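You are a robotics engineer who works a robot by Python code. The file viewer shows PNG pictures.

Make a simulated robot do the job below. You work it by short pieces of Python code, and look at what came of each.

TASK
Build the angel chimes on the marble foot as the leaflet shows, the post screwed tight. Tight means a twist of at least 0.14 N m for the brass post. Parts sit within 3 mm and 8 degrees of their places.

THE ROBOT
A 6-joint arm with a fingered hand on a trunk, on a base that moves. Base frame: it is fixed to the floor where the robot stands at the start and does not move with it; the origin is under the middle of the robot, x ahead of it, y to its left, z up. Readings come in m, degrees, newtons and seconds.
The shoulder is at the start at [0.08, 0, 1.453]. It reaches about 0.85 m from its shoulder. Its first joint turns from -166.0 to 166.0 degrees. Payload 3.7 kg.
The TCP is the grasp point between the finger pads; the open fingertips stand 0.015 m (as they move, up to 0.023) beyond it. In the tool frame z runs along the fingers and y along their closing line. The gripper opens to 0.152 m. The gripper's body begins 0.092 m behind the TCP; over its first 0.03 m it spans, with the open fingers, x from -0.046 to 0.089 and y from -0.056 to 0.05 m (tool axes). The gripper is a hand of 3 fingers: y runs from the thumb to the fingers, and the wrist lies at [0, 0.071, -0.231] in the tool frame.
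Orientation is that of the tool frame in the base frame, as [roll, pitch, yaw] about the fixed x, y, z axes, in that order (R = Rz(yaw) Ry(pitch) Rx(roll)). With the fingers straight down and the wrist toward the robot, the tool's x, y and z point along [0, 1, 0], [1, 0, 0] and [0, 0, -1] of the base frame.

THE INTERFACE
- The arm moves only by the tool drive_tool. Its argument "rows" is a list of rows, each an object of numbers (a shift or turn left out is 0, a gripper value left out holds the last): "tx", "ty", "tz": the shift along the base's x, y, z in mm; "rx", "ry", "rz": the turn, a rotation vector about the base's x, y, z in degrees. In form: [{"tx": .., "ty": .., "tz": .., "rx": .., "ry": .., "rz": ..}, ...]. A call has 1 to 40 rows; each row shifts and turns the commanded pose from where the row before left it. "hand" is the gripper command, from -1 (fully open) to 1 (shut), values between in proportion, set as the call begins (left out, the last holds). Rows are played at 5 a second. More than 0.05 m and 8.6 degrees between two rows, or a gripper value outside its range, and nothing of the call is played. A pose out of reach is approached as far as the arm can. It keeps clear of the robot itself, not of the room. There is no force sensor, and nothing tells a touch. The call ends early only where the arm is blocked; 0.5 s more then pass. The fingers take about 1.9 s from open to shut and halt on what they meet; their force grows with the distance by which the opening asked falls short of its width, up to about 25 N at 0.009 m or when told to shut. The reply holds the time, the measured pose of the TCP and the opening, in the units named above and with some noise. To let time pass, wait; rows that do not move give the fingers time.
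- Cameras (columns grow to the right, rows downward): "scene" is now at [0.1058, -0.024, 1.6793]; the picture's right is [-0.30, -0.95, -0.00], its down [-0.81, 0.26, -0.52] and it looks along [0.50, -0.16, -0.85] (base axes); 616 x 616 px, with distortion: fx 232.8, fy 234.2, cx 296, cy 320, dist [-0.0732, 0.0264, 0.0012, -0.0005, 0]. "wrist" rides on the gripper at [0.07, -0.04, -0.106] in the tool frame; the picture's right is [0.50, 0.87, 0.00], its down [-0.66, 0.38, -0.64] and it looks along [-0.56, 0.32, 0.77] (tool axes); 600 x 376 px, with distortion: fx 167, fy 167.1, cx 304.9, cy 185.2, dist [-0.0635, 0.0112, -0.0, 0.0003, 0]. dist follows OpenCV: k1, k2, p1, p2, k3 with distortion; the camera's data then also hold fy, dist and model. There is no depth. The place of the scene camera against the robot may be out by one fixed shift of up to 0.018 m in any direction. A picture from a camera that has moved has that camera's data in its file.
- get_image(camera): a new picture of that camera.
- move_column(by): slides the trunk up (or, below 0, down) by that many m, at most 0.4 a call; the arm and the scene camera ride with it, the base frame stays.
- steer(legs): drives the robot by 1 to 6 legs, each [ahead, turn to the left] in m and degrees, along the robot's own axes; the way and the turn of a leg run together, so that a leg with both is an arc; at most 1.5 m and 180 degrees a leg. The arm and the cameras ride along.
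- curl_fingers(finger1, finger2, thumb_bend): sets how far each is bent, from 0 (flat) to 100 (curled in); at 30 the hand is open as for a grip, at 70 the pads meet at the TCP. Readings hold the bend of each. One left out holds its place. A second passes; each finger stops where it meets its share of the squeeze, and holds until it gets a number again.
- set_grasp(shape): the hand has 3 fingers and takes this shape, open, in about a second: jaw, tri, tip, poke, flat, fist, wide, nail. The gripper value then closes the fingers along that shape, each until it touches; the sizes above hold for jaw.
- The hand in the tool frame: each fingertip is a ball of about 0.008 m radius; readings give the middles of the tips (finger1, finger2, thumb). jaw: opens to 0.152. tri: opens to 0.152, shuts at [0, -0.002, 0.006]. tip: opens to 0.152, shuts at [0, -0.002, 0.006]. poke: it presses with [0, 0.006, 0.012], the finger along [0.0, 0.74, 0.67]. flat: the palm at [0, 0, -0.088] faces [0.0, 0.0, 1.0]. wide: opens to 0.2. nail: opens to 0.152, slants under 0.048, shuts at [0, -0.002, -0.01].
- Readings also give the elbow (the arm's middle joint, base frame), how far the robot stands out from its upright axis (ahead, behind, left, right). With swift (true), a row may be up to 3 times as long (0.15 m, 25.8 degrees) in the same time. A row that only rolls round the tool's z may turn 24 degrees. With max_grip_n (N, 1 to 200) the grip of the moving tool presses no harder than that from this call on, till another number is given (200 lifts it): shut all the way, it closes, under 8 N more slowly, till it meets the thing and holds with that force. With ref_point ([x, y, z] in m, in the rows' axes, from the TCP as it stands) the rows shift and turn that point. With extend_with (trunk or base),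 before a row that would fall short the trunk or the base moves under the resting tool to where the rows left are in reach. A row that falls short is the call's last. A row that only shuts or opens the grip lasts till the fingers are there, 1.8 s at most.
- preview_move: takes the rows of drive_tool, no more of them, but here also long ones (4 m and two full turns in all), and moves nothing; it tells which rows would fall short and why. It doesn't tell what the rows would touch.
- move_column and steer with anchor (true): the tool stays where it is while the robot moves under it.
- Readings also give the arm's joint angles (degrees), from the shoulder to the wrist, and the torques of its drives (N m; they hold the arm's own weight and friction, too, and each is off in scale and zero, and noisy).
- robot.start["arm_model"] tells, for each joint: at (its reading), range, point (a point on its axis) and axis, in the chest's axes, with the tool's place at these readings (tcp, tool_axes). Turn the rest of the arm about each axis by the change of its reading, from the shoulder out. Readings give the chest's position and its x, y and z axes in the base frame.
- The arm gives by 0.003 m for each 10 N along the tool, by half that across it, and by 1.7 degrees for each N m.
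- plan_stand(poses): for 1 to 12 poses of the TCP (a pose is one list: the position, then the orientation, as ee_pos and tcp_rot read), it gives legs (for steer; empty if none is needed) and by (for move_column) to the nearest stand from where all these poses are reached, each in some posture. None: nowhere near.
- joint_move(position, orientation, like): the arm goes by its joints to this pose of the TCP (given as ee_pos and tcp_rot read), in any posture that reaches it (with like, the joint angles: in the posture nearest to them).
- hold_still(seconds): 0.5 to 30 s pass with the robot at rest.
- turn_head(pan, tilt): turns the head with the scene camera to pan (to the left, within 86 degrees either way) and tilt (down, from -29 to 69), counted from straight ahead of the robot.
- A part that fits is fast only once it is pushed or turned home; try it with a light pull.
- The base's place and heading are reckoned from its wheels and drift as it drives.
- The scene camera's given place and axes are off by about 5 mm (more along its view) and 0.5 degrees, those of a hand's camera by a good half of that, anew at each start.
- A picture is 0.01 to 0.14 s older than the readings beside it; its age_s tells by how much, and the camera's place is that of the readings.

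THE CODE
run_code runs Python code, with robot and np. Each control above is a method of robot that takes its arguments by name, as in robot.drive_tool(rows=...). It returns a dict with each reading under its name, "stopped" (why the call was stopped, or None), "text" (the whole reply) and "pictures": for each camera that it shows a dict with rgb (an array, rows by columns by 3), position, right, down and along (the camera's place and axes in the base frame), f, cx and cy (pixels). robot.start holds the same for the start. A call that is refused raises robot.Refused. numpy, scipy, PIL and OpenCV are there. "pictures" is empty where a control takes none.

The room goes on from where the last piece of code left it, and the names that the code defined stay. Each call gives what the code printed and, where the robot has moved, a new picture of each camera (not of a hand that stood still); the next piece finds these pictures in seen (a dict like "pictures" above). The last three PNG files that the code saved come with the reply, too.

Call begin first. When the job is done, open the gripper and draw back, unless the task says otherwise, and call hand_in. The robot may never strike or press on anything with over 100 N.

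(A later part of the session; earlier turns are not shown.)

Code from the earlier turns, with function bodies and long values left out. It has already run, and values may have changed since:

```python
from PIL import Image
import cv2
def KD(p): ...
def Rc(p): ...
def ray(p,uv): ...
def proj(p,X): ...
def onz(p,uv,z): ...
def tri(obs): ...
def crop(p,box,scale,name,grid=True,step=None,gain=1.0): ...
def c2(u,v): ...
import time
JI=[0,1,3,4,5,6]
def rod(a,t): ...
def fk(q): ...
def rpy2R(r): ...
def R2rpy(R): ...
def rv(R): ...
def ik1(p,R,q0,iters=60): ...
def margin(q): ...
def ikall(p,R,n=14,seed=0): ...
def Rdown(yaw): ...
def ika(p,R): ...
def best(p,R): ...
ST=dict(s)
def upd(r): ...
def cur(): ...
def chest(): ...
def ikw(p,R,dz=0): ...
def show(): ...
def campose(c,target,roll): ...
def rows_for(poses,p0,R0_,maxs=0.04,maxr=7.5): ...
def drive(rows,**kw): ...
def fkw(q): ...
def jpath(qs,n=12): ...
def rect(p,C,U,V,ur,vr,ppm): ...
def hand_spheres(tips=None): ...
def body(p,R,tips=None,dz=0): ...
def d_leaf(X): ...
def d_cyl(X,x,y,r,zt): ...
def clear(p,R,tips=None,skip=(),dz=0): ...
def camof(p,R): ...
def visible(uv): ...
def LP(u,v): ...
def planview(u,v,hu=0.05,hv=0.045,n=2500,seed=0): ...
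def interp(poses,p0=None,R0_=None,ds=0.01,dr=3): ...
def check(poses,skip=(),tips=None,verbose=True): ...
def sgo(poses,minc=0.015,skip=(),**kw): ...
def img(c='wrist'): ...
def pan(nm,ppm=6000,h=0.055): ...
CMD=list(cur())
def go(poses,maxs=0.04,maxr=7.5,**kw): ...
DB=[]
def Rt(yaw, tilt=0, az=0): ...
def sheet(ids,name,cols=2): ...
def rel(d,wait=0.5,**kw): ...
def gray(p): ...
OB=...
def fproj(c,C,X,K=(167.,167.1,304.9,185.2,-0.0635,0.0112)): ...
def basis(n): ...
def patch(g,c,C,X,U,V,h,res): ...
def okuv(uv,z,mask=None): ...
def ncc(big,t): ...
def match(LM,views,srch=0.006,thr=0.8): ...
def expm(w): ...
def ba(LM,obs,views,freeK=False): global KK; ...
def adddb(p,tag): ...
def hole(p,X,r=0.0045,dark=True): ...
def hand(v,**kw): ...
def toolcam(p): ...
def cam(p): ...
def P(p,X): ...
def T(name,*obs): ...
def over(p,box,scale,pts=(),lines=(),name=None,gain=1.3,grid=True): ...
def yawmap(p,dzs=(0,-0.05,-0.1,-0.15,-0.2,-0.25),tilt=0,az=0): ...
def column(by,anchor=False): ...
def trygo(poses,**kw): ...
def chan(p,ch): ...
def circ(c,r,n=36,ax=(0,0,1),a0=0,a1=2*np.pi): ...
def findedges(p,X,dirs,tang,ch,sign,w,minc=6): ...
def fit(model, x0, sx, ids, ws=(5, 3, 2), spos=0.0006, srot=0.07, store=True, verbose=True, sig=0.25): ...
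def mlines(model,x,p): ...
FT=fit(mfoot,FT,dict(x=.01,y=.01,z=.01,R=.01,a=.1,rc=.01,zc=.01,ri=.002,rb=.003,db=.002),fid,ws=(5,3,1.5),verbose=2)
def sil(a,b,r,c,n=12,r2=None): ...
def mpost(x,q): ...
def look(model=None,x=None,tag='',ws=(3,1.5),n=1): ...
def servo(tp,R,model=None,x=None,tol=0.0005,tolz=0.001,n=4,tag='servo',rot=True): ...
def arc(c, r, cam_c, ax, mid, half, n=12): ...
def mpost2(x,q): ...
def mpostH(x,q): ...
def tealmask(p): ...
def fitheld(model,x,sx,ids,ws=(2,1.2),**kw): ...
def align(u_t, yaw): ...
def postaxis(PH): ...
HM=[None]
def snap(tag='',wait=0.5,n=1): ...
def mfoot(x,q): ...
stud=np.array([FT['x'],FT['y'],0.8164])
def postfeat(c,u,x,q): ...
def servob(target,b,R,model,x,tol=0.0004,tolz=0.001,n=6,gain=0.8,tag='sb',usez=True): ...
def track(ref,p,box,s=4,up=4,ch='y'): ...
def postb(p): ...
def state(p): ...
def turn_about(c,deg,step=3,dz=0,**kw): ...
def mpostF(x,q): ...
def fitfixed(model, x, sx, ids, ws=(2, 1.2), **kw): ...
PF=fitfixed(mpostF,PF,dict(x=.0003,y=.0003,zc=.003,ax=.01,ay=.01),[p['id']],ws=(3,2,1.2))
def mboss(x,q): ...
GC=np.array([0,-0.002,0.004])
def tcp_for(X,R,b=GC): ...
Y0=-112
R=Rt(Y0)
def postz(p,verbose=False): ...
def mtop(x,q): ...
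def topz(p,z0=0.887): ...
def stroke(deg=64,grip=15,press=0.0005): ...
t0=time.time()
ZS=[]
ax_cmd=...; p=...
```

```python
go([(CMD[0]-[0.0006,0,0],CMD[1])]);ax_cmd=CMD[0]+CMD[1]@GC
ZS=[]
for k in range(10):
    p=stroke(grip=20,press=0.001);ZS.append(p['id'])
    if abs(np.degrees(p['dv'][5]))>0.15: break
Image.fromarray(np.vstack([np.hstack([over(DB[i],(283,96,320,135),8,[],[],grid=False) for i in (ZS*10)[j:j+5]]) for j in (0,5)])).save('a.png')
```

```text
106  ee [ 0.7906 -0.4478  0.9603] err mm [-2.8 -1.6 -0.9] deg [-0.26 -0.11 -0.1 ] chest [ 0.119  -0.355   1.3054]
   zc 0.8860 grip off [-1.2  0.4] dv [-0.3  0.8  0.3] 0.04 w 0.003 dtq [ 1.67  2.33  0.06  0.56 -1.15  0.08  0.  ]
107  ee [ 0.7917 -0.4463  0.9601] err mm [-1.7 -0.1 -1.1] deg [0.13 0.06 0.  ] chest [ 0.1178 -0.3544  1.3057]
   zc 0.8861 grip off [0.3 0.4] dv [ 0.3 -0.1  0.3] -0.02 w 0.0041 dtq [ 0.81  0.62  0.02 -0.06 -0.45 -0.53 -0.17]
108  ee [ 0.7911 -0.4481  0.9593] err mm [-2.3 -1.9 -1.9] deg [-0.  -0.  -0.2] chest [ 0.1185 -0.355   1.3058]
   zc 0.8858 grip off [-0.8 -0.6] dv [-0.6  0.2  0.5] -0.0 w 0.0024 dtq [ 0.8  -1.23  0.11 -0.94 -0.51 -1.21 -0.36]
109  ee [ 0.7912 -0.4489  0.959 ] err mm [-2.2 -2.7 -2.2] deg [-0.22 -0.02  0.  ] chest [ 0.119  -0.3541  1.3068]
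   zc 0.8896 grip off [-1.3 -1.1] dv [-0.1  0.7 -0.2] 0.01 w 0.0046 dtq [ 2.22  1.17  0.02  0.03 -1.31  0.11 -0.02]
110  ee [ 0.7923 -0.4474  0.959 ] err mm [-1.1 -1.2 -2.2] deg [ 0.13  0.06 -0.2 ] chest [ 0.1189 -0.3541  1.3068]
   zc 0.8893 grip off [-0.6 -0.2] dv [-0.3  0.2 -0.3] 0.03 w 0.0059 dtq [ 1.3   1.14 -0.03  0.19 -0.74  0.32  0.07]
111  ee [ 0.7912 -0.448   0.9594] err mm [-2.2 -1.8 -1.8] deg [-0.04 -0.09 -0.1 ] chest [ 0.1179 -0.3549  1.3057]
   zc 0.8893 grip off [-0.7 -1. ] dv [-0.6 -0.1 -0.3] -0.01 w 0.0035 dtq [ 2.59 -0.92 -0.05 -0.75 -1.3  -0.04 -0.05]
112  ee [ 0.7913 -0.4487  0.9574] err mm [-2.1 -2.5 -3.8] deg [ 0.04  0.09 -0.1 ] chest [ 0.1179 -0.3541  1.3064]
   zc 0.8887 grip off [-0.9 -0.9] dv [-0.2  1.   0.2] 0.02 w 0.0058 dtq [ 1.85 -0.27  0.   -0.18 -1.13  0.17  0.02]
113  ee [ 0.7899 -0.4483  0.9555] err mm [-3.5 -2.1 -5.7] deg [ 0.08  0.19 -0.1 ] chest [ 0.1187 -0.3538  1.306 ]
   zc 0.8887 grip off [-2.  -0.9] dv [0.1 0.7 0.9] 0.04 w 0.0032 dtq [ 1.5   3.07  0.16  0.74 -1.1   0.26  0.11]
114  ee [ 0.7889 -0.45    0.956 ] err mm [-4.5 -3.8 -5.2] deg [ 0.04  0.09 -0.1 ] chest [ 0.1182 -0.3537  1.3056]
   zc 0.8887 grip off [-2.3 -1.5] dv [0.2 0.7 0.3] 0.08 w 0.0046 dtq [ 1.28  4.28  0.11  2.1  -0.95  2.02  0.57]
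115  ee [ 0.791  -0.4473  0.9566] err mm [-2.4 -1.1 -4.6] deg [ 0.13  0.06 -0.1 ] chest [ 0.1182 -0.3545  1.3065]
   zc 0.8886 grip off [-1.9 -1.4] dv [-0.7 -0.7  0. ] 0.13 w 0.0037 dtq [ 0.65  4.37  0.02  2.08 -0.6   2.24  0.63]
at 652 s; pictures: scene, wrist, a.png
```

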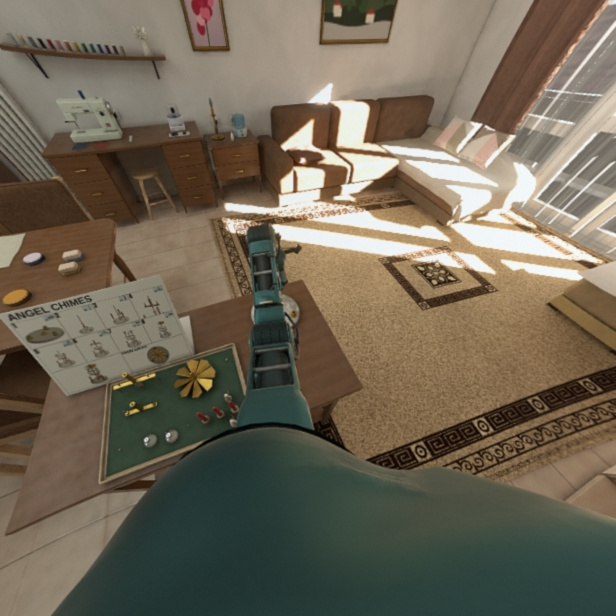

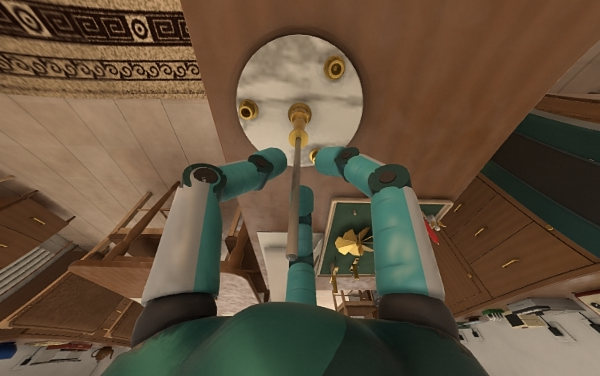

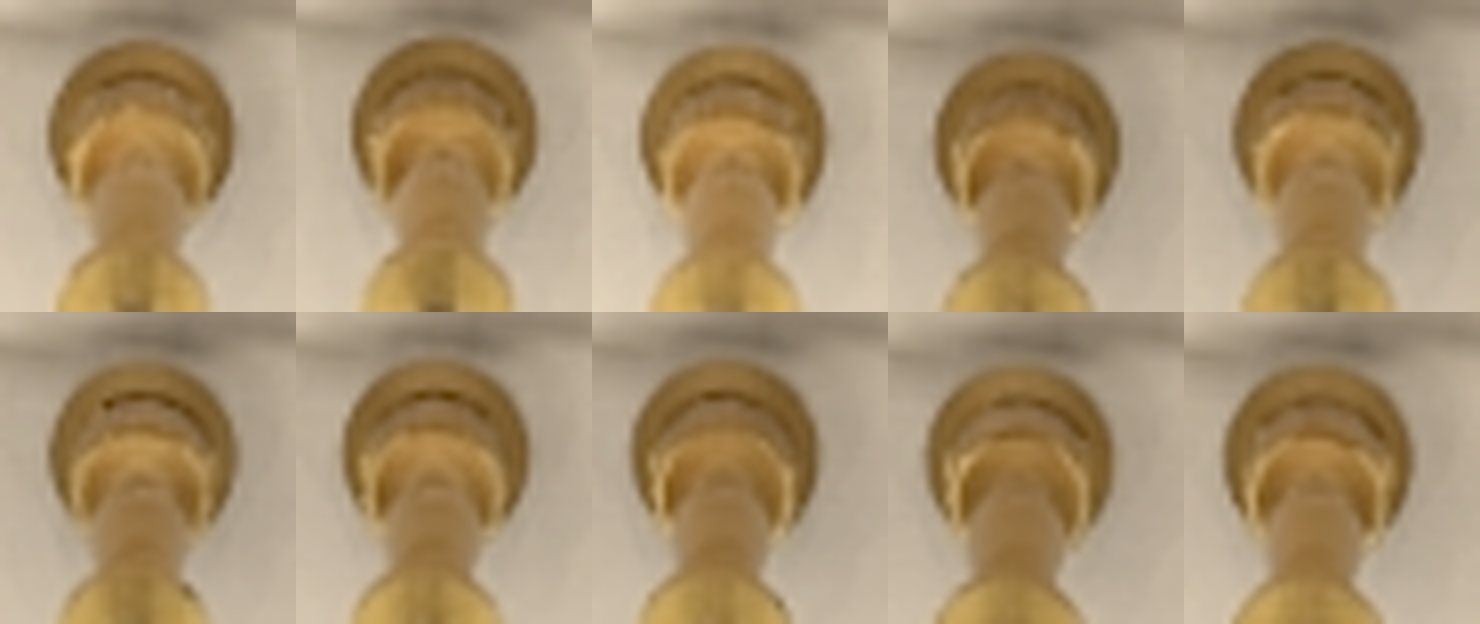

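```python
def topz(p,z0=0.8855):
    return fitfixed(mtop,dict(zc=z0),dict(zc=.01),[p['id']],ws=(1.5,1.2),verbose=False)['zc']
print([round(float(topz(DB[i])),4) for i in range(104,116)])
Image.fromarray(np.hstack([over(DB[i],(280,232,312,268),9,[],mlines(mtop,dict(zc=0.8855),DB[i])) for i in (106,108,109,112,115)])).save('a.png')
for i in (108,112,113,114,115):
    x=fit(mfoot,FT,dict(x=.003,y=.003,a=.05),[i],store=False,verbose=False);print(i,(x['x']-FT['x'])*1e3,(x['y']-FT['y'])*1e3,np.degrees(x['a']-FT['a']))
```

```text
[0.8866, 0.8864, 0.886, 0.8861, 0.8858, 0.8858, 0.8856, 0.8855, 0.8854, 0.8851, 0.8851, 0.8852]
108 0.7103034390987251 -0.16069704734889 0.0022273214793672664
112 0.26242050350322454 -1.0617280655035866 -0.03596558477970204
113 -0.12038223387411673 -0.7096695127814523 -0.07743592261472271
114 -0.2620906302648329 -0.7985221296439304 -0.14343111933346103
115 0.8163591212906329 0.7790550055015166 -0.2736226408475293
at 652 s; pictures: a.png
```

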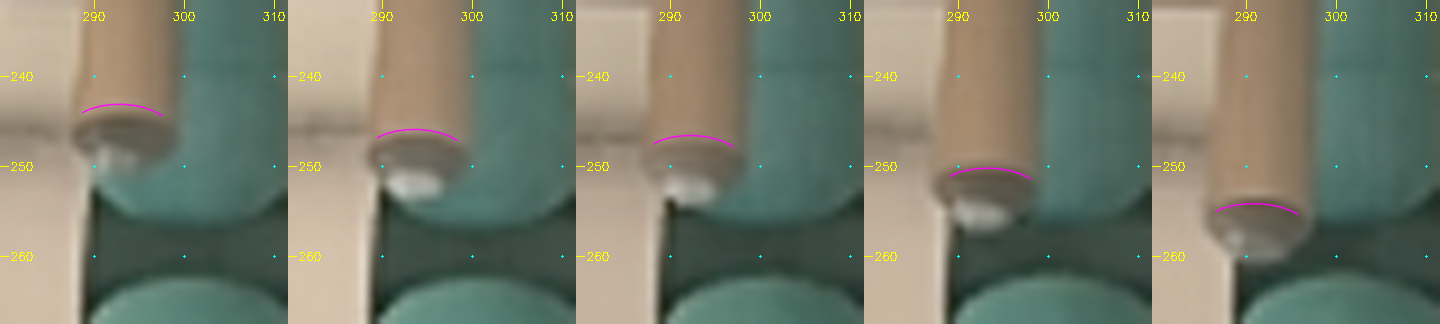

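```python
def wrench(q,dt,pt=None):
    c,A=chest();Pq,Q,pts,axs=fk(np.array(q,float));pts=c+pts@A.T;axs=axs@A.T
    X=(c+A@(Pq+Q@GC)) if pt is None else pt
    J=np.vstack([np.cross(axs,X-pts).T,axs.T])
    return np.linalg.solve(J.T,np.array(dt)[JI])   # wrench that the hand puts on the part
Re=rod(np.array([0,0,1.]),np.radians(-64))@CMD[1];qe,_=ikw(ax_cmd-Re@GC,Re);print(qe)
for d in ([0.15,0.93,-0.02,0.67,-0.15,0.14,0.03],[0.56,0.32,-0.04,0.48,-0.39,-0.08,-0.02],[1.14,-0.93,-0.16,-0.53,-0.58,-0.97,-0.29],[2.35,2.58,0.1,0.52,-1.39,0.19,0.],[2.02,4.88,-0.1,1.84,-1.52,0.48,0.12],[0.33,4.24,-0.01,1.47,-0.43,0.7,0.19],[0.8,-1.23,0.11,-0.94,-0.51,-1.21,-0.36],[2.22,1.17,0.02,0.03,-1.31,0.11,-0.02],[1.3,1.14,-0.03,0.19,-0.74,0.32,0.07],[2.59,-0.92,-0.05,-0.75,-1.3,-0.04,-0.05],[1.85,-0.27,0.,-0.18,-1.13,0.17,0.02],[1.5,3.07,0.16,0.74,-1.1,0.26,0.11],[1.28,4.28,0.11,2.1,-0.95,2.02,0.57],[0.65,4.37,0.02,2.08,-0.6,2.24,0.63]):
    print(wrench(qe,d).round(2))
```

```text
[  7.3394  67.849    0.      25.4095 -38.5566 -88.592  -97.0226]
[-5.86 -0.05  2.49  0.03 -1.48  0.48]
[-11.96  -0.28   2.98  -0.1   -2.71   0.8 ]
[-12.73  -0.64   2.48  -0.19  -2.03   0.49]
[22.66 -4.93 -0.27 -0.26  5.2  -1.61]
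[18.57 -4.25  3.88 -0.27  3.97 -1.23]
[24.89 -1.99  1.21  0.08  5.2  -1.53]
[-8.03 -0.13  1.45 -0.3  -0.7   0.05]
[17.01 -4.46 -1.43 -0.37  3.94 -1.23]
[15.3  -3.01 -1.53 -0.16  3.31 -1.  ]
[ 9.89 -4.71 -3.34 -0.43  2.4  -0.78]
[ 4.64 -3.36 -1.59 -0.47  0.96 -0.32]
[24.74 -3.54 -0.07 -0.29  5.56 -1.78]
[27.89 -4.59 -1.43 -0.1   4.64 -1.22]
[33.42 -3.98 -2.7  -0.    5.72 -1.51]
at 652 s; pictures: none, as the robot has not moved
```

```python
hand(0.5,max_grip_n=200)
go([(CMD[0]+[0,0,0.1],CMD[1])],maxs=0.015)
p=look(mfoot,FT);CMD[0]=p['t'].copy();CMD[1]=p['Rt'].copy();HM[0]=None
def Rside(az,th):
    a=np.radians(az);t=np.radians(th);z=np.array([np.cos(a)*np.sin(t),np.sin(a)*np.sin(t),-np.cos(t)]);x=np.array([np.cos(a)*np.cos(t),np.sin(a)*np.cos(t),np.sin(t)])
    return np.array([x,np.cross(z,x),z]).T
OB['foot']=(FT['x'],FT['y'],0.096,0.80)
for i in range(3):
    a=FT['a']+i*2*np.pi/3;OB['cup%d'%i]=(FT['x']+0.076*np.cos(a),FT['y']+0.076*np.sin(a),0.011,0.818)
g=np.array([stud[0],stud[1],0.85])
for th in (50,60,70):
    for az in (40,20,0,-20):
        R=Rside(az,th);d,k,q,m=clear(g-R@GC,R,skip=('post','collar'));c_,A_=chest();_,_,pts,axs=fk(q);Pq=fk(q)[0];J=np.vstack([np.cross(axs,Pq-pts).T,axs.T])
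        print(th,az,round(d,3),k,q.round(),round(m),'Mz sens',np.linalg.inv(J.T)[5].round(2))
```

```text
116  ee [ 0.7896 -0.4471  1.0549] err mm [-3.8 -0.9 -6.3] deg [ 0.13  0.06 -0.1 ] chest [ 0.1182 -0.3544  1.3065]
Traceback (most recent call last):
  File "code57", line 14, in <module>
    R=Rside(az,th);d,k,q,m=clear(g-R@GC,R,skip=('post','collar'));c_,A_=chest();_,_,pts,axs=fk(q);Pq=fk(q)[0];J=np.vstack([np.cross(axs,Pq-pts).T,axs.T])
                                                                                            ~~^^^
  File "code4", line 14, in fk
    Ri=rod(AX[i],np.radians(q[i]-q_at[i])); ti=PT[i]-Ri@PT[i]
                            ~^^^
TypeError: 'NoneType' object is not subscriptable
at 655 s; pictures: scene, wrist
```

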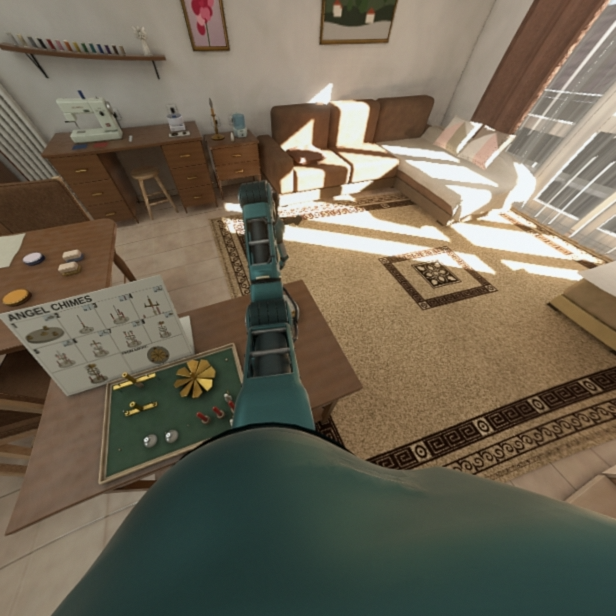

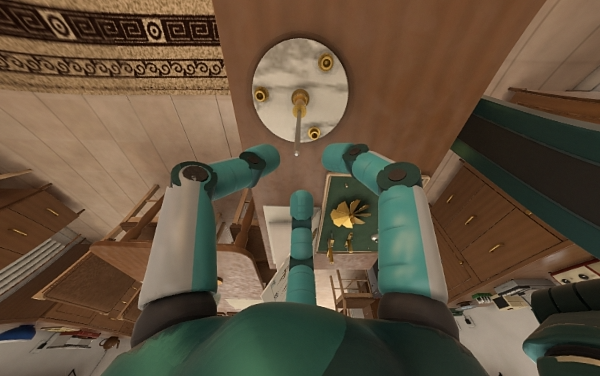

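```python
for dz in (0,-0.05):
  for th in (50,60,70):
    for az in (40,20,0,-20,-40):
        R=Rside(az,th);d,k,q,m=clear(g-R@GC,R,skip=('post','collar'),dz=dz)
        if q is None: continue
        Pq,_,pts,axs=fk(q);J=np.vstack([np.cross(axs,Pq-pts).T,axs.T])
        print(dz,th,az,round(d,3),k,q.round(),round(m),'elbow z',round(pts[2][2]+1.306+dz,2),'Mz sens',np.linalg.inv(J.T)[5].round(2))
```

```text
0 50 20 0.022 foot [ 31.  41.   0.  39.  61. -89.  19.] 26 elbow z 1.07 Mz sens [ 0.14  1.14 -2.27 -0.17 -0.44 -1.53]
0 50 0 0.022 foot [ 27.  27.   0.  67.  59. -74.  42.] 41 elbow z 1.02 Mz sens [ 0.3   0.49 -0.83  0.35 -0.94 -1.  ]
0 50 -20 0.022 foot [ 19.  20.   0.  78.  46. -55.  65.] 60 elbow z 1.0 Mz sens [ 0.44  0.18 -0.28  0.94 -0.96 -1.3 ]
0 50 -40 0.022 foot [ 10.  20.   0.  78.  18. -40.  99.] 69 elbow z 1.0 Mz sens [ 0.45 -0.13  0.21  1.83 -0.51 -2.1 ]
0 60 20 0.016 cup2 [ 33.  40.   0.  35.  69. -87.   6.] 28 elbow z 1.07 Mz sens [ 0.16  1.46 -2.93 -0.21 -0.5  -1.78]
0 60 0 0.02 foot [ 28.  23.   0.  65.  67. -68.  28.] 47 elbow z 1.01 Mz sens [ 0.36  0.53 -0.87  0.29 -1.13 -0.9 ]
0 60 -20 0.02 foot [ 19.  16.   0.  77.  54. -45.  50.] 70 elbow z 0.99 Mz sens [ 0.53  0.16 -0.24  1.03 -1.2  -1.35]
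0 60 -40 0.02 foot [  8.  16.   0.  76.  15. -26.  95.] 71 elbow z 0.99 Mz sens [ 0.51 -0.2   0.31  2.98 -0.5  -3.24]
0 70 0 0.018 foot [ 29.  21.   0.  60.  78. -64.  11.] 51 elbow z 1.0 Mz sens [ 0.41  0.59 -0.96  0.09 -1.29 -0.71]
0 70 -20 0.018 foot [ 18.  14.   0.  72.  71. -36.  27.] 70 elbow z 0.98 Mz sens [ 0.6   0.15 -0.22  0.68 -1.48 -0.99]
0 70 -40 0.018 foot [  6.  15.   0.  70.  16. -11.  88.] 66 elbow z 0.99 Mz sens [ 0.56 -0.27  0.4   7.41 -0.54 -7.68]
-0.05 50 20 0.022 foot [ 31.  39.   0.  55.  62. -96.  30.] 19 elbow z 1.01 Mz sens [ 0.14  0.78 -1.49 -0.04 -0.66 -1.17]
-0.05 50 0 0.022 foot [ 27.  27.   0.  77.  57. -80.  51.] 35 elbow z 0.97 Mz sens [ 0.3   0.44 -0.74  0.48 -0.89 -0.96]
-0.05 50 -20 0.022 foot [ 19.  21.   0.  87.  42. -62.  73.] 53 elbow z 0.95 Mz sens [ 0.44  0.17 -0.26  1.01 -0.84 -1.23]
-0.05 50 -40 0.022 foot [ 10.  21.   0.  88.  15. -50. 103.] 59 elbow z 0.95 Mz sens [ 0.45 -0.12  0.19  1.57 -0.43 -1.72]
-0.05 60 20 0.016 cup2 [ 33.  35.   0.  54.  68. -92.  20.] 23 elbow z 1.0 Mz sens [ 0.16  0.88 -1.64 -0.06 -0.8  -1.13]
-0.05 60 0 0.02 foot [ 28.  22.   0.  77.  64. -73.  39.] 42 elbow z 0.95 Mz sens [ 0.36  0.47 -0.76  0.48 -1.08 -0.89]
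-0.05 60 -20 0.02 foot [ 19.  16.   0.  87.  47. -52.  61.] 60 elbow z 0.94 Mz sens [ 0.53  0.15 -0.23  1.2  -1.04 -1.36]
-0.05 60 -40 0.02 foot [  8.  16.   0.  87.  11. -37. 100.] 60 elbow z 0.94 Mz sens [ 0.51 -0.19  0.28  2.26 -0.38 -2.38]
-0.05 70 20 0.008 cup2 [ 35.  34.   0.  48.  76. -90.   6.] 25 elbow z 0.99 Mz sens [ 0.18  1.06 -1.97 -0.16 -0.9  -1.18]
-0.05 70 0 0.018 foot [ 29.  19.   0.  74.  73. -68.  24.] 47 elbow z 0.95 Mz sens [ 0.41  0.51 -0.8   0.36 -1.26 -0.74]
-0.05 70 -20 0.018 foot [ 18.  13.   0.  84.  58. -41.  44.] 63 elbow z 0.93 Mz sens [ 0.6   0.14 -0.2   1.2  -1.32 -1.34]
-0.05 70 -40 0.018 foot [  6.  14.   0.  83.   8. -22.  96.] 64 elbow z 0.93 Mz sens [ 0.56 -0.25  0.35  3.9  -0.33 -4.02]
at 655 s; pictures: none, as the robot has not moved
```

```python
hand(-0.1)
R1=Rside(-5,60)
sgo([(np.array([0.68,-0.45,1.06]),Rt(-130))])
q1,_=ikw(np.array([0.69,-0.45,0.98]),R1);print(q1)
path=jpath([q1]);print(np.array([a for a,b in path])[::5])
sgo(path)
pre=g-R1@np.array([0,-0.007,0.004])
sgo([(pre+[-0.075,0.0065,0.03],R1)])
p=look(mfoot,FT,n=2)
over(p,(215,60,390,300),4.5,[[stud[0],stud[1],z] for z in np.arange(0.80,0.9,0.01)],[],'a.png');
```

```text
clear 0.024 post margin 3.3 jump 3.5 q_end [  13.   44.    0.  104.  -21. -112. -161.]
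[ 32.8004   8.8598   0.     115.0736  59.3061 -84.8666  61.1732]
[[ 0.6871 -0.4448  1.0565]
 [ 0.7075 -0.4168  1.0418]
 [ 0.7267 -0.3932  1.0385]
 [ 0.7434 -0.3777  1.0442]
 [ 0.7563 -0.3729  1.055 ]
 [ 0.7645 -0.3792  1.0657]
 [ 0.7669 -0.395   1.0715]
 [ 0.7631 -0.4163  1.0684]
 [ 0.7525 -0.4375  1.0548]
 [ 0.7354 -0.4527  1.0318]
 [ 0.7122 -0.4567  1.0031]]
clear 0.031 post margin 3.8 jump 2.1 q_end [ 33.   9.   0. 115.  59. -85.  61.]
clear 0.033 foot margin 31.5 jump 2.2 q_end [ 30.   8.   0.  94.  62. -72.  43.]
117  ee [ 0.7148 -0.4453  0.8861] err mm [0.4 2.5 4.1] deg [-0.42 -0.27 -0.19] chest [ 0.1182 -0.3544  1.3065]
at 670 s; pictures: scene, wrist, a.png
```

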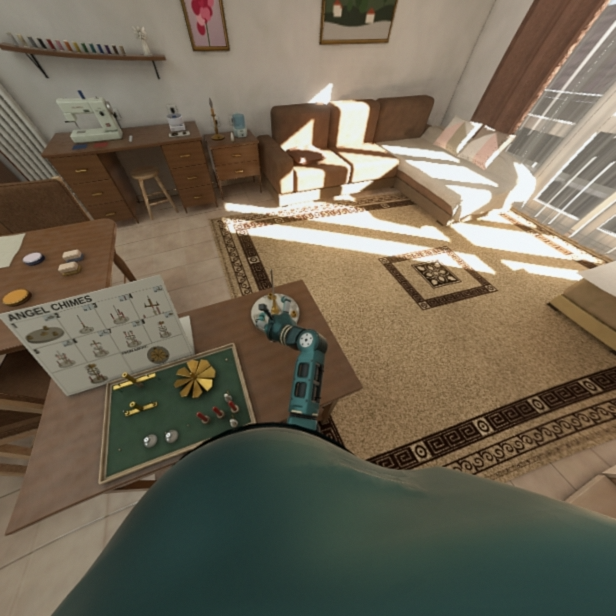

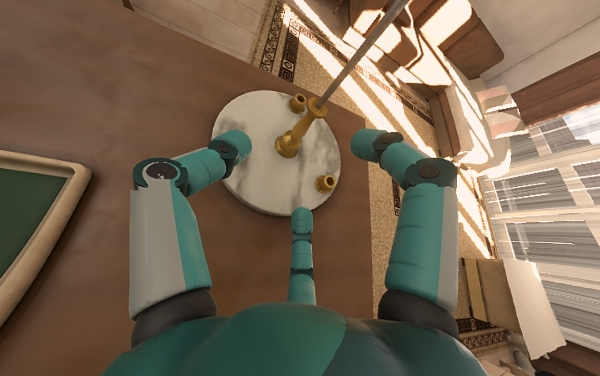

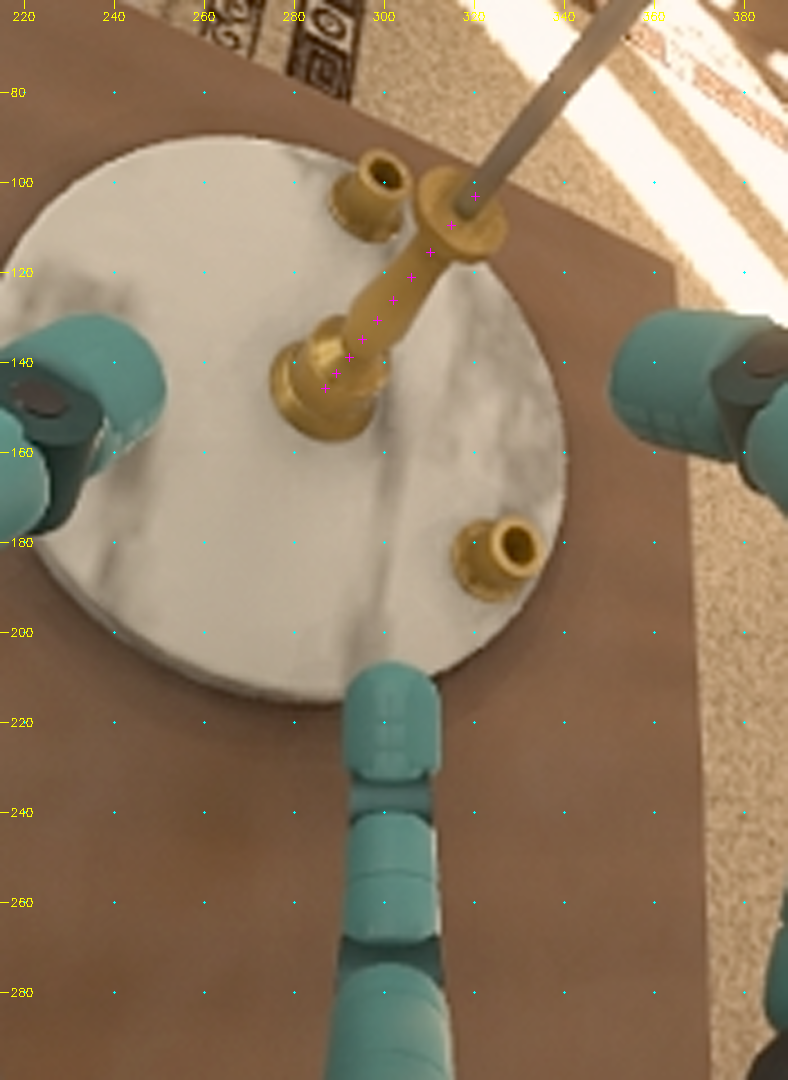

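```python
def rebase(p): CMD[0]=p['t'].copy();CMD[1]=p['Rt'].copy()
rebase(p)
g=np.array([stud[0],stud[1],0.849]);GS=np.array([0,-0.005,0.002])
pre=g-R1@GS
sgo([(pre+[-0.04,0.0035,0.004],R1),(pre,R1)],skip=('post','collar'),minc=0.006,maxs=0.01)
p=servob(g,GS,R1,mfoot,FT,tol=0.001,tolz=0.0015,n=3)
def tqavg(n=3):
    a=[]
    for i in range(n): a.append(upd(robot.hold_still(seconds=0.5))['joint torques'])
    return np.mean(a,0)
t_free=tqavg();print(t_free)
hand(0.6);
hand(1,max_grip_n=7);t1=tqavg();print(ST['fingertips'],wrench(ST['joint angles'],t1-t_free,g).round(2))
hand(1,max_grip_n=20);t1=tqavg();print(ST['fingertips'],wrench(ST['joint angles'],t1-t_free,g).round(2))
p=look(mfoot,FT);print(p['Rt'].T@(g-p['t']))
over(p,(215,60,390,300),4.5,[[stud[0],stud[1],z] for z in np.arange(0.80,0.9,0.01)],[],'a.png');
```

```text
clear 0.001 foot margin 44.5 jump 3.3 q_end [ 26.  21.   0.  68.  66. -63.  32.]
Traceback (most recent call last):
  File "code60", line 6, in <module>
    sgo([(pre+[-0.04,0.0035,0.004],R1),(pre,R1)],skip=('post','collar'),minc=0.006,maxs=0.01)
    ~~~^^^^^^^^^^^^^^^^^^^^^^^^^^^^^^^^^^^^^^^^^^^^^^^^^^^^^^^^^^^^^^^^^^^^^^^^^^^^^^^^^^^^^^
  File "code11", line 21, in sgo
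    if d<minc or m<0.5 or j>30: raise RuntimeError('path not safe')
                                ^^^^^^^^^^^^^^^^^^^^^^^^^^^^^^^^^^^
RuntimeError: path not safe
at 670 s; pictures: none, as the robot has not moved
```

```python
hand(0.27)
pre=g-R1@np.array([0,-0.009,0.002])
sgo([(pre+[-0.04,0.0035,0.004],R1),(pre,R1)],skip=('post','collar'),minc=0.006,maxs=0.01)
hand(0.5)
go([(g-R1@GS,R1)])
p=servob(g,GS,R1,mfoot,FT,tol=0.001,tolz=0.0015,n=3)
def tqavg(n=3):
    a=[]
    for i in range(n): a.append(upd(robot.hold_still(seconds=0.5))['joint torques'])
    return np.mean(a,0)
t_free=tqavg();print(t_free)
hand(1,max_grip_n=7);t1=tqavg();print(ST['fingertips'],wrench(ST['joint angles'],t1-t_free,g).round(2))
hand(1,max_grip_n=20);t1=tqavg();print(ST['fingertips'],wrench(ST['joint angles'],t1-t_free,g).round(2))
p=look(mfoot,FT);print(p['Rt'].T@(g-p['t']))
over(p,(215,60,390,300),4.5,[[stud[0],stud[1],z] for z in np.arange(0.80,0.9,0.01)],[],'a.png');
```

```text
clear 0.010 foot margin 44.4 jump 3.4 q_end [ 27.  21.   0.  68.  66. -63.  32.]
118 sb ee [ 0.7944 -0.4577  0.8473] err mm [ 3.1 -5.2 -2.7] deg [ 0.25 -0.02  0.23] chest [ 0.1182 -0.3544  1.3065]
   off mm [-2.08  3.6   3.02] deg [-0.29 -0.04 -0.25]
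119 sb ee [ 0.7914 -0.4544  0.8483] err mm [ 1.7 -4.8 -4.1] deg [0.36 0.07 0.21] chest [ 0.1183 -0.3544  1.3065]
   off mm [-0.08  1.32  0.42] deg [-0.36 -0.09 -0.23]
120 sb ee [ 0.7917 -0.4552  0.8486] err mm [ 2.1 -6.7 -4.2] deg [ 0.33 -0.23  0.21] chest [ 0.1182 -0.3544  1.3065]
   off mm [-0.37  0.55  0.34] deg [-0.32  0.13 -0.29]
[ 0.2633 17.6833  0.3567  6.0067  0.9567  0.3133 -0.1033]
[[0.0071, 0.0047, 0.0062], [-0.012, 0.008, 0.0057], [-0.0001, -0.0195, 0.0059]] [-1.32  0.91 -0.1   0.1  -0.05  0.16]
[[0.0066, 0.0032, 0.0047], [-0.0111, 0.0063, 0.0045], [-0.0001, -0.0195, 0.0059]] [-6.29  2.94  0.78  0.01 -0.3  -0.11]
121  ee [ 0.7935 -0.4546  0.85  ] err mm [ 3.9 -6.1 -2.8] deg [0.26 0.08 0.13] chest [ 0.1193 -0.3556  1.3059]
[-0.0007 -0.0068 -0.0003]
at 688 s; pictures: scene, wrist, a.png
```

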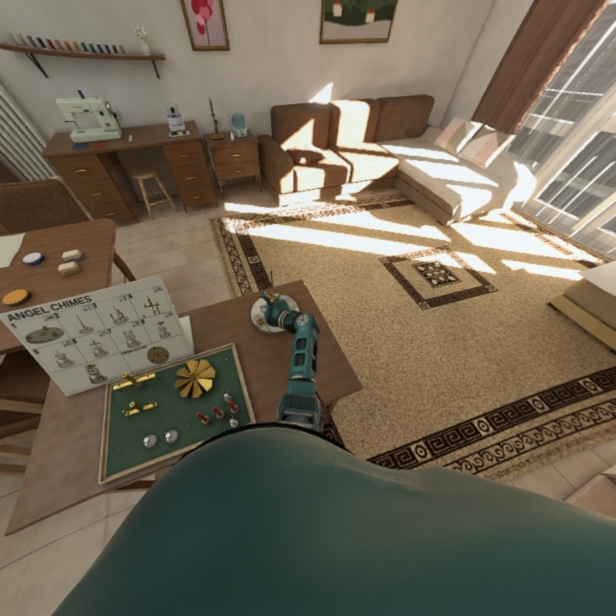

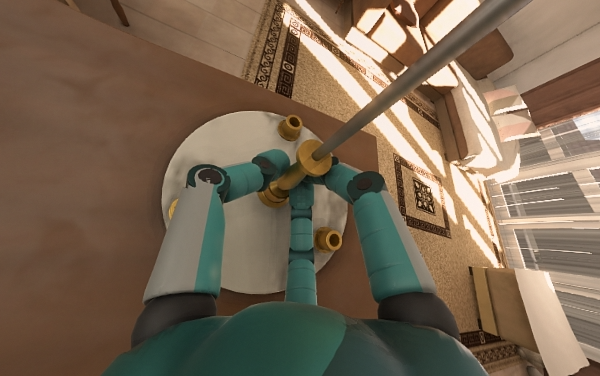

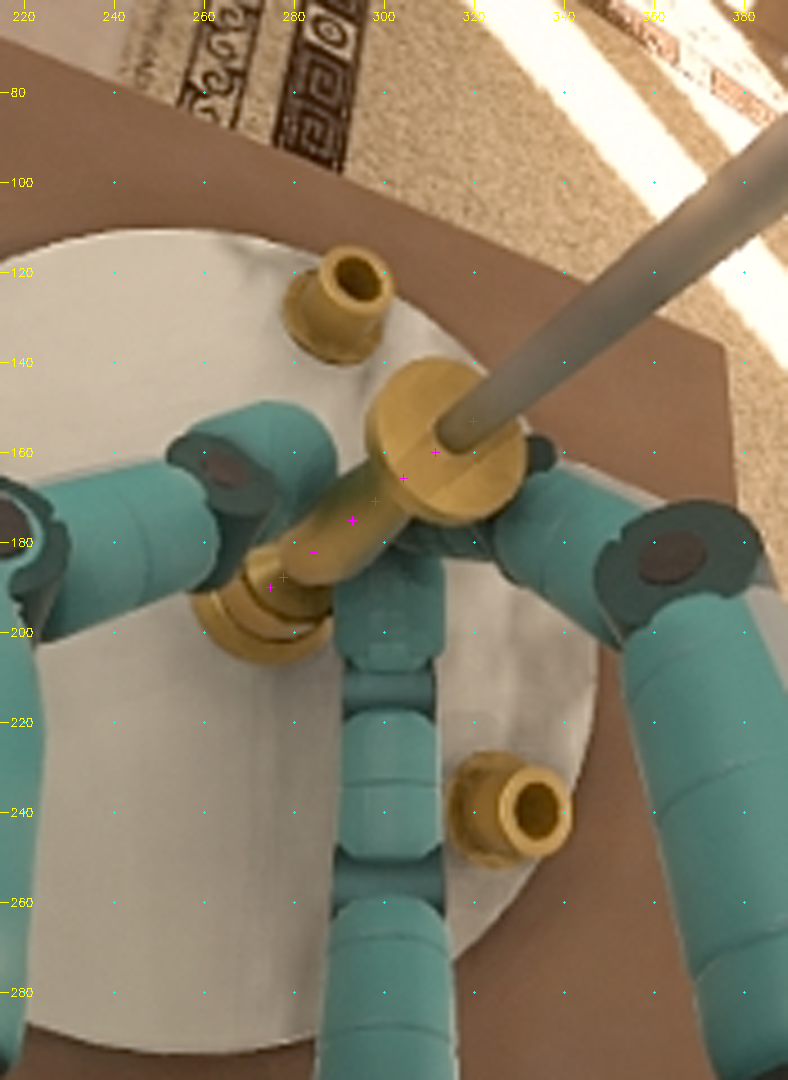

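```python
hand(0.55,max_grip_n=20)
GS=np.array([0,-0.0062,0.0052])
p=servob(g,GS,R1,mfoot,FT,tol=0.0008,tolz=0.0015,n=3)
t_free=tqavg();q_free=np.array(ST['joint angles'])
hand(1,max_grip_n=7);hand(1,max_grip_n=25);t1=tqavg();print(ST['fingertips'],wrench(ST['joint angles'],t1-t_free,g).round(2))
LOG=[]
def rec(tag):
    t=tqavg();p=snap(tag,n=2);x=fit(mfoot,FT,dict(x=.003,y=.003,a=.1),[p['id']],verbose=False)
    LOG.append((tag,np.array(ST['joint angles']),t,p['id'],CMD[0].copy(),CMD[1].copy()))
    print('   foot d',round((x['x']-FT['x'])*1e3,1),round((x['y']-FT['y'])*1e3,1),'yaw',np.degrees(x['a']-FT['a']).round(2),'raw wrench',wrench(ST['joint angles'],t-t_free,g).round(2),ST['fingertips'])
    return p
p=rec('g0');axs_cmd=CMD[0]+CMD[1]@GS
for k in range(3):
    turn_about(axs_cmd,-4,step=1);p=rec('t%d'%k)
def collarimg(p): return rect(cam(p),np.array([stud[0],stud[1],0.8851]),np.array([0,-1.,0]),np.array([1.,0,0]),(-0.016,0.016),(-0.016,0.016),10000)[:318,:318]
def enh(im):
    g_=cv2.cvtColor(im,cv2.COLOR_RGB2GRAY).astype(float);m=np.median(g_[100:220,60:260]);return np.clip((g_-m)*4+128,0,255).astype(np.uint8)
Image.fromarray(np.hstack([enh(collarimg(DB[l[3]])) for l in LOG])).save('a.png')
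```

```text
122 sb ee [ 0.7917 -0.4526  0.8503] err mm [ 2.1 -4.1 -2.5] deg [ 0.4  -0.04  0.19] chest [ 0.1183 -0.3541  1.3056]
   off mm [-3.15 -0.48  1.79] deg [-0.35 -0.02 -0.24]
123 sb ee [ 0.7896 -0.4543  0.8498] err mm [ 2.5 -5.4 -4.4] deg [ 0.3  -0.03  0.22] chest [ 0.1182 -0.354   1.3056]
   off mm [-0.27  0.6   1.24] deg [-0.3  -0.03 -0.26]
[[0.0051, 0.0033, 0.0051], [-0.0077, 0.0037, 0.0056], [0.0, -0.021, 0.0059]] [-3.13  3.15  1.96  0.09 -0.08  0.07]
124 g0 ee [ 0.79   -0.4564  0.8483] err mm [ 2.9 -7.5 -5.9] deg [ 0.15 -0.01 -0.04] chest [ 0.1204 -0.3558  1.3055]
   foot d -0.1 -0.0 yaw -0.23 raw wrench [-3.41  3.12  1.87  0.12 -0.15  0.06] [[0.0051, 0.0033, 0.0051], [-0.0077, 0.0037, 0.0056], [0.0, -0.021, 0.0059]]
125 t0 ee [ 0.7896 -0.4559  0.8482] err mm [ 2.9 -7.4 -6. ] deg [ 0.18  0.17 -0.14] chest [ 0.1201 -0.3559  1.3055]
   foot d -0.4 0.0 yaw -0.18 raw wrench [-4.85  5.22  2.06 -0.08 -0.22 -0.43] [[0.0051, 0.0033, 0.0051], [-0.0077, 0.0037, 0.0056], [-0.0004, -0.021, 0.0045]]
126 t1 ee [ 0.7894 -0.4547  0.8506] err mm [ 3.1 -6.6 -3.6] deg [-0.02 -0.1   0.4 ] chest [ 0.1203 -0.3559  1.3055]
   foot d 0.0 0.5 yaw -0.18 raw wrench [-3.94  4.56  3.61 -0.06 -0.12 -0.42] [[0.0063, 0.0037, 0.0053], [-0.008, 0.0038, 0.0053], [-0.0004, -0.021, 0.0045]]
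127 t2 ee [ 0.7875 -0.4539  0.8499] err mm [ 1.5 -6.2 -4.3] deg [-0.06 -0.19  0.1 ] chest [ 0.1206 -0.356   1.3055]
   foot d 0.1 0.8 yaw -0.27 raw wrench [-8.05  6.13  4.57 -0.21 -0.23 -0.67] [[0.0063, 0.0037, 0.0053], [-0.008, 0.0038, 0.0053], [-0.0004, -0.021, 0.0045]]
at 708 s; pictures: scene, wrist, a.png
```

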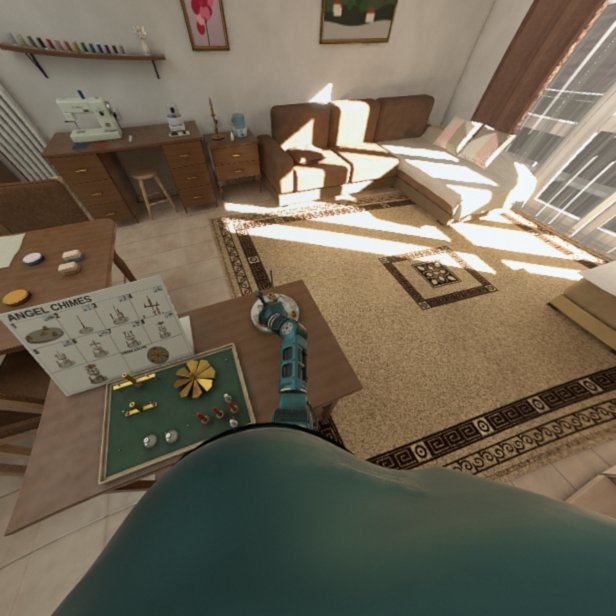

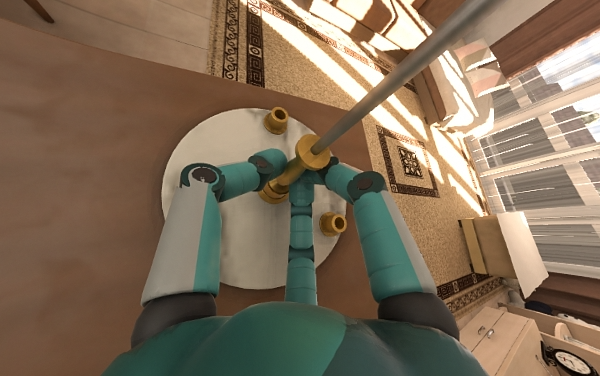

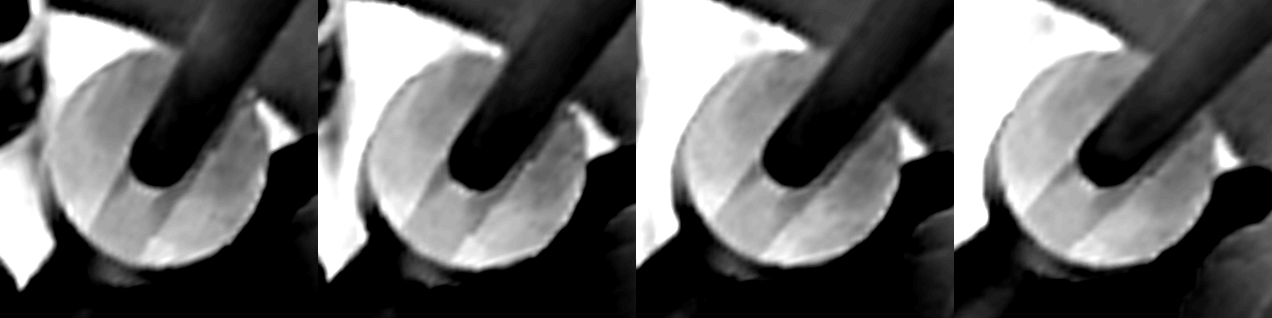

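```python
for k in range(3,6):
    turn_about(axs_cmd,-4,step=1);p=rec('t%d'%k)
LOG1=list(LOG)
hand(0.5);p=rec('open')
turn_about(axs_cmd,28,step=2);LOG=[]
for k in range(7):
    turn_about(axs_cmd,-4,step=1);p=rec('f%d'%k)
LOG0=list(LOG)
for a,b in zip(LOG1,LOG0): print(a[0],(a[1]-b[1]).round(1),(a[2]-b[2]).round(2),wrench(a[1],a[2]-b[2],g).round(2))
Image.fromarray(np.hstack([crop(DB[l[3]],(252,168,296,212),5,None,grid=False,gain=1.3) for l in LOG1])).save('a.png')
```

```text
128 t3 ee [ 0.7863 -0.4547  0.8496] err mm [ 0.6 -7.4 -4.6] deg [0.11 0.28 0.3 ] chest [ 0.119  -0.3566  1.3055]
   foot d -1.0 0.3 yaw -0.16 raw wrench [-7.2   7.29  4.5  -0.18 -0.26 -0.66] [[0.0063, 0.0037, 0.0053], [-0.0078, 0.0034, 0.0059], [-0.0004, -0.021, 0.0045]]
129 t4 ee [ 0.7856 -0.4531  0.8498] err mm [ 0.2 -6.3 -4.4] deg [ 0.04  0.09 -0.  ] chest [ 0.1189 -0.3562  1.3055]
   foot d -0.8 0.3 yaw -0.34 raw wrench [-7.48  6.27  4.43 -0.45 -0.09 -1.12] [[0.0063, 0.0037, 0.0053], [-0.0078, 0.0034, 0.0059], [-0.0004, -0.021, 0.0045]]
130 t5 ee [ 0.7863 -0.4535  0.8496] err mm [ 1.1 -7.1 -4.6] deg [-0.   -0.11  0.09] chest [ 0.1186 -0.3554  1.3061]
   foot d -0.6 0.1 yaw -0.2 raw wrench [-7.7   6.9   4.13 -0.55 -0.05 -1.37] [[0.0063, 0.0037, 0.0053], [-0.0078, 0.0034, 0.0059], [-0.0004, -0.021, 0.0045]]
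131 open ee [ 0.7862 -0.452   0.8489] err mm [ 1.  -5.6 -5.3] deg [ 0.26 -0.26  0.01] chest [ 0.1172 -0.3551  1.306 ]
   foot d -0.2 0.0 yaw -0.09 raw wrench [-7.16  4.02  3.53 -0.9   0.27 -1.72] [[0.0241, 0.0141, 0.0059], [-0.024, 0.0137, 0.0055], [-0.0005, -0.0264, 0.0059]]
132 f0 ee [ 0.7869 -0.4539  0.8491] err mm [-0.2 -5.  -5.1] deg [0.11 0.09 0.07] chest [ 0.1172 -0.3551  1.306 ]
   foot d -0.4 0.0 yaw -0.14 raw wrench [-0.16  0.07  0.33 -0.03  0.05 -0.02] [[0.0241, 0.0141, 0.0059], [-0.024, 0.0137, 0.0055], [-0.0005, -0.0264, 0.0059]]
133 f1 ee [ 0.7873 -0.4534  0.8486] err mm [ 0.6 -4.9 -5.6] deg [0.18 0.17 0.26] chest [ 0.1172 -0.3551  1.306 ]
   foot d 0.5 0.2 yaw -0.35 raw wrench [-1.45  0.79  0.63 -0.19  0.01 -0.3 ] [[0.0241, 0.0141, 0.0059], [-0.024, 0.0137, 0.0055], [-0.0005, -0.0264, 0.0059]]
134 f2 ee [ 0.787  -0.4532  0.8488] err mm [ 0.7 -5.1 -5.4] deg [ 0.08 -0.33  0.16] chest [ 0.1172 -0.3551  1.306 ]
   foot d -0.1 -0.1 yaw -0.28 raw wrench [-3.36  1.57  1.56 -0.36  0.04 -0.62] [[0.0241, 0.0141, 0.0059], [-0.024, 0.0137, 0.0055], [-0.0005, -0.0264, 0.0059]]
135 f3 ee [ 0.787  -0.4529  0.85  ] err mm [ 1.  -5.2 -4.2] deg [ 0.13 -0.25  0.05] chest [ 0.1172 -0.3551  1.306 ]
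   foot d 0.4 0.1 yaw -0.29 raw wrench [-4.88  2.16  1.93 -0.52 -0.01 -0.88] [[0.0241, 0.0141, 0.0059], [-0.024, 0.0137, 0.0055], [-0.0005, -0.0264, 0.0059]]
136 f4 ee [ 0.7864 -0.452   0.8494] err mm [ 0.7 -4.7 -4.8] deg [ 0.07 -0.24  0.46] chest [ 0.1172 -0.3551  1.306 ]
   foot d 0.4 0.0 yaw -0.12 raw wrench [-5.51  2.76  2.35 -0.63  0.09 -1.1 ] [[0.0241, 0.0141, 0.0059], [-0.024, 0.0137, 0.0055], [-0.0005, -0.0264, 0.0059]]
137 f5 ee [ 0.7859 -0.4512  0.8483] err mm [ 0.5 -4.4 -5.9] deg [ 0.01 -0.22  0.17] chest [ 0.1172 -0.3551  1.306 ]
   foot d 0.1 0.2 yaw -0.13 raw wrench [-6.81  3.39  3.13 -0.75  0.19 -1.35] [[0.0241, 0.0141, 0.0059], [-0.024, 0.0137, 0.0055], [-0.0005, -0.0264, 0.0059]]
138 f6 ee [ 0.7855 -0.4486  0.8503] err mm [ 0.3 -2.2 -3.9] deg [ 0.21 -0.34  0.31] chest [ 0.1172 -0.3551  1.306 ]
   foot d 0.3 1.2 yaw -0.25 raw wrench [-7.14  3.93  3.36 -0.88  0.21 -1.67] [[0.0241, 0.0141, 0.0059], [-0.024, 0.0137, 0.0055], [-0.0005, -0.0264, 0.0059]]
g0 [ 0.2  0.6  0.  -0.7  0.3 -0.1 -0.4] [-1.58 -0.84 -0.13  0.18  0.61 -0.88 -0.  ] [-3.25  3.05  1.53  0.15 -0.2   0.08]
t0 [ 0.1  0.3  0.  -0.7  0.2  0.4 -0.2] [-2.17 -1.09 -0.01  0.15  0.71 -0.9   0.07] [-3.39  4.42  1.4   0.11 -0.23 -0.13]
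t1 [ 0.3  0.4  0.  -0.5  0.  -0.5 -0.3] [-1.89  0.62 -0.01  0.79  0.87 -0.6  -0.02] [-0.57  2.98  2.04  0.31 -0.14  0.2 ]
t2 [ 0.2  0.2  0.  -0.5  0.1 -0.1 -0.5] [-2.23 -0.15  0.05  0.81  0.94 -0.81  0.06] [-3.16  3.95  2.61  0.31 -0.22  0.2 ]
t3 [ 0.3  0.4  0.  -0.4 -0.2 -0.2  0.1] [-2.96  0.32 -0.08  0.91  1.18 -0.9   0.06] [-1.69  4.51  2.15  0.46 -0.34  0.46]
t4 [ 0.4  0.3  0.   0.1 -0.3 -0.7  0.3] [-1.87  0.46 -0.08  0.68  0.76 -0.41  0.08] [-0.7   2.86  1.41  0.32 -0.22  0.25]
t5 [ 0.2  0.2  0.  -0.4 -0.3  0.   0. ] [-1.99  0.22  0.01  0.45  0.75 -0.42  0.14] [-0.55  2.95  0.75  0.33 -0.25  0.3 ]
at 747 s; pictures: scene, wrist, a.png
```

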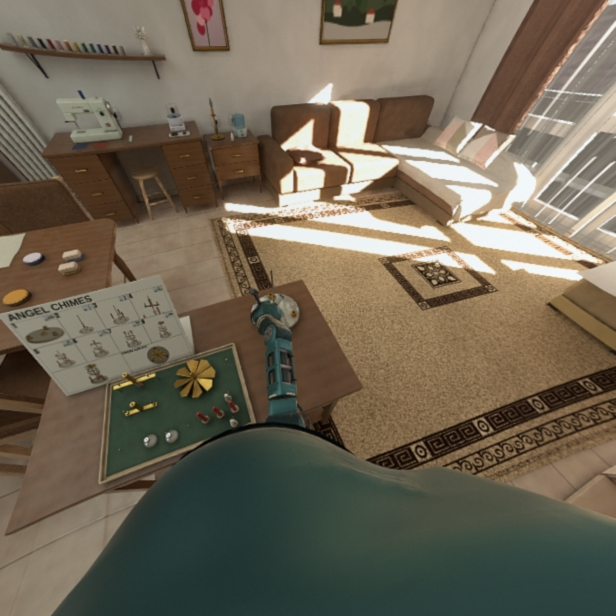

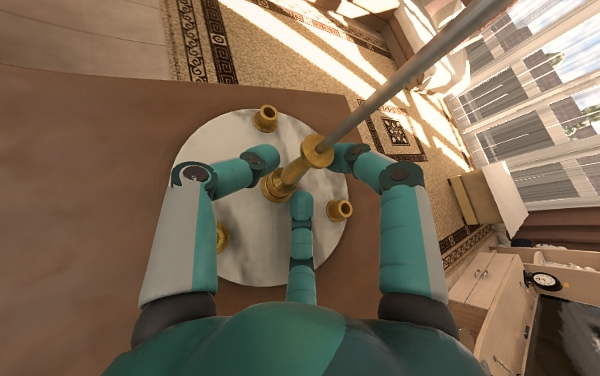

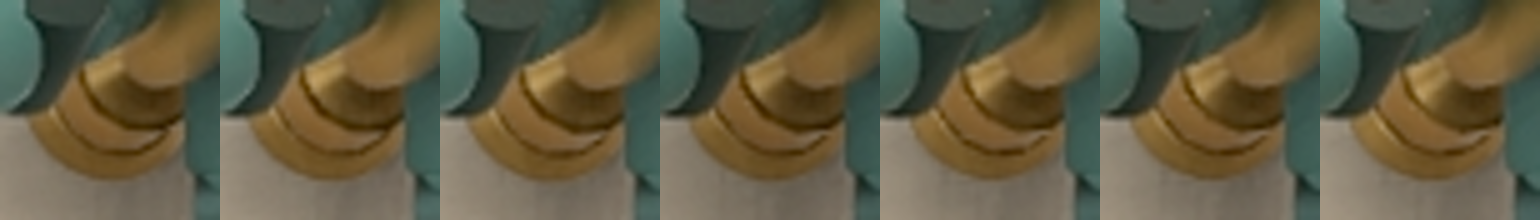

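```python
def baseimg(p,z,h=0.022,ppm=7000):
    n=int(2*h*ppm)-2
    im=rect(cam(p),np.array([stud[0],stud[1],z]),np.array([0,-1.,0]),np.array([1.,0,0]),(-h,h),(-h,h),ppm)[:n,:n].astype(np.float32)
    im=im+1.5*(im-cv2.GaussianBlur(im,(0,0),8));return np.clip(im*1.4,0,255).astype(np.uint8)
ids1=[121,124,126,128,130];ids0=[132,133,134,136,138]
Image.fromarray(np.vstack([np.hstack([baseimg(DB[i],0.8043) for i in ids]) for ids in (ids1,ids0)])).save('a.png')
```

```text
at 747 s; pictures: a.png
```

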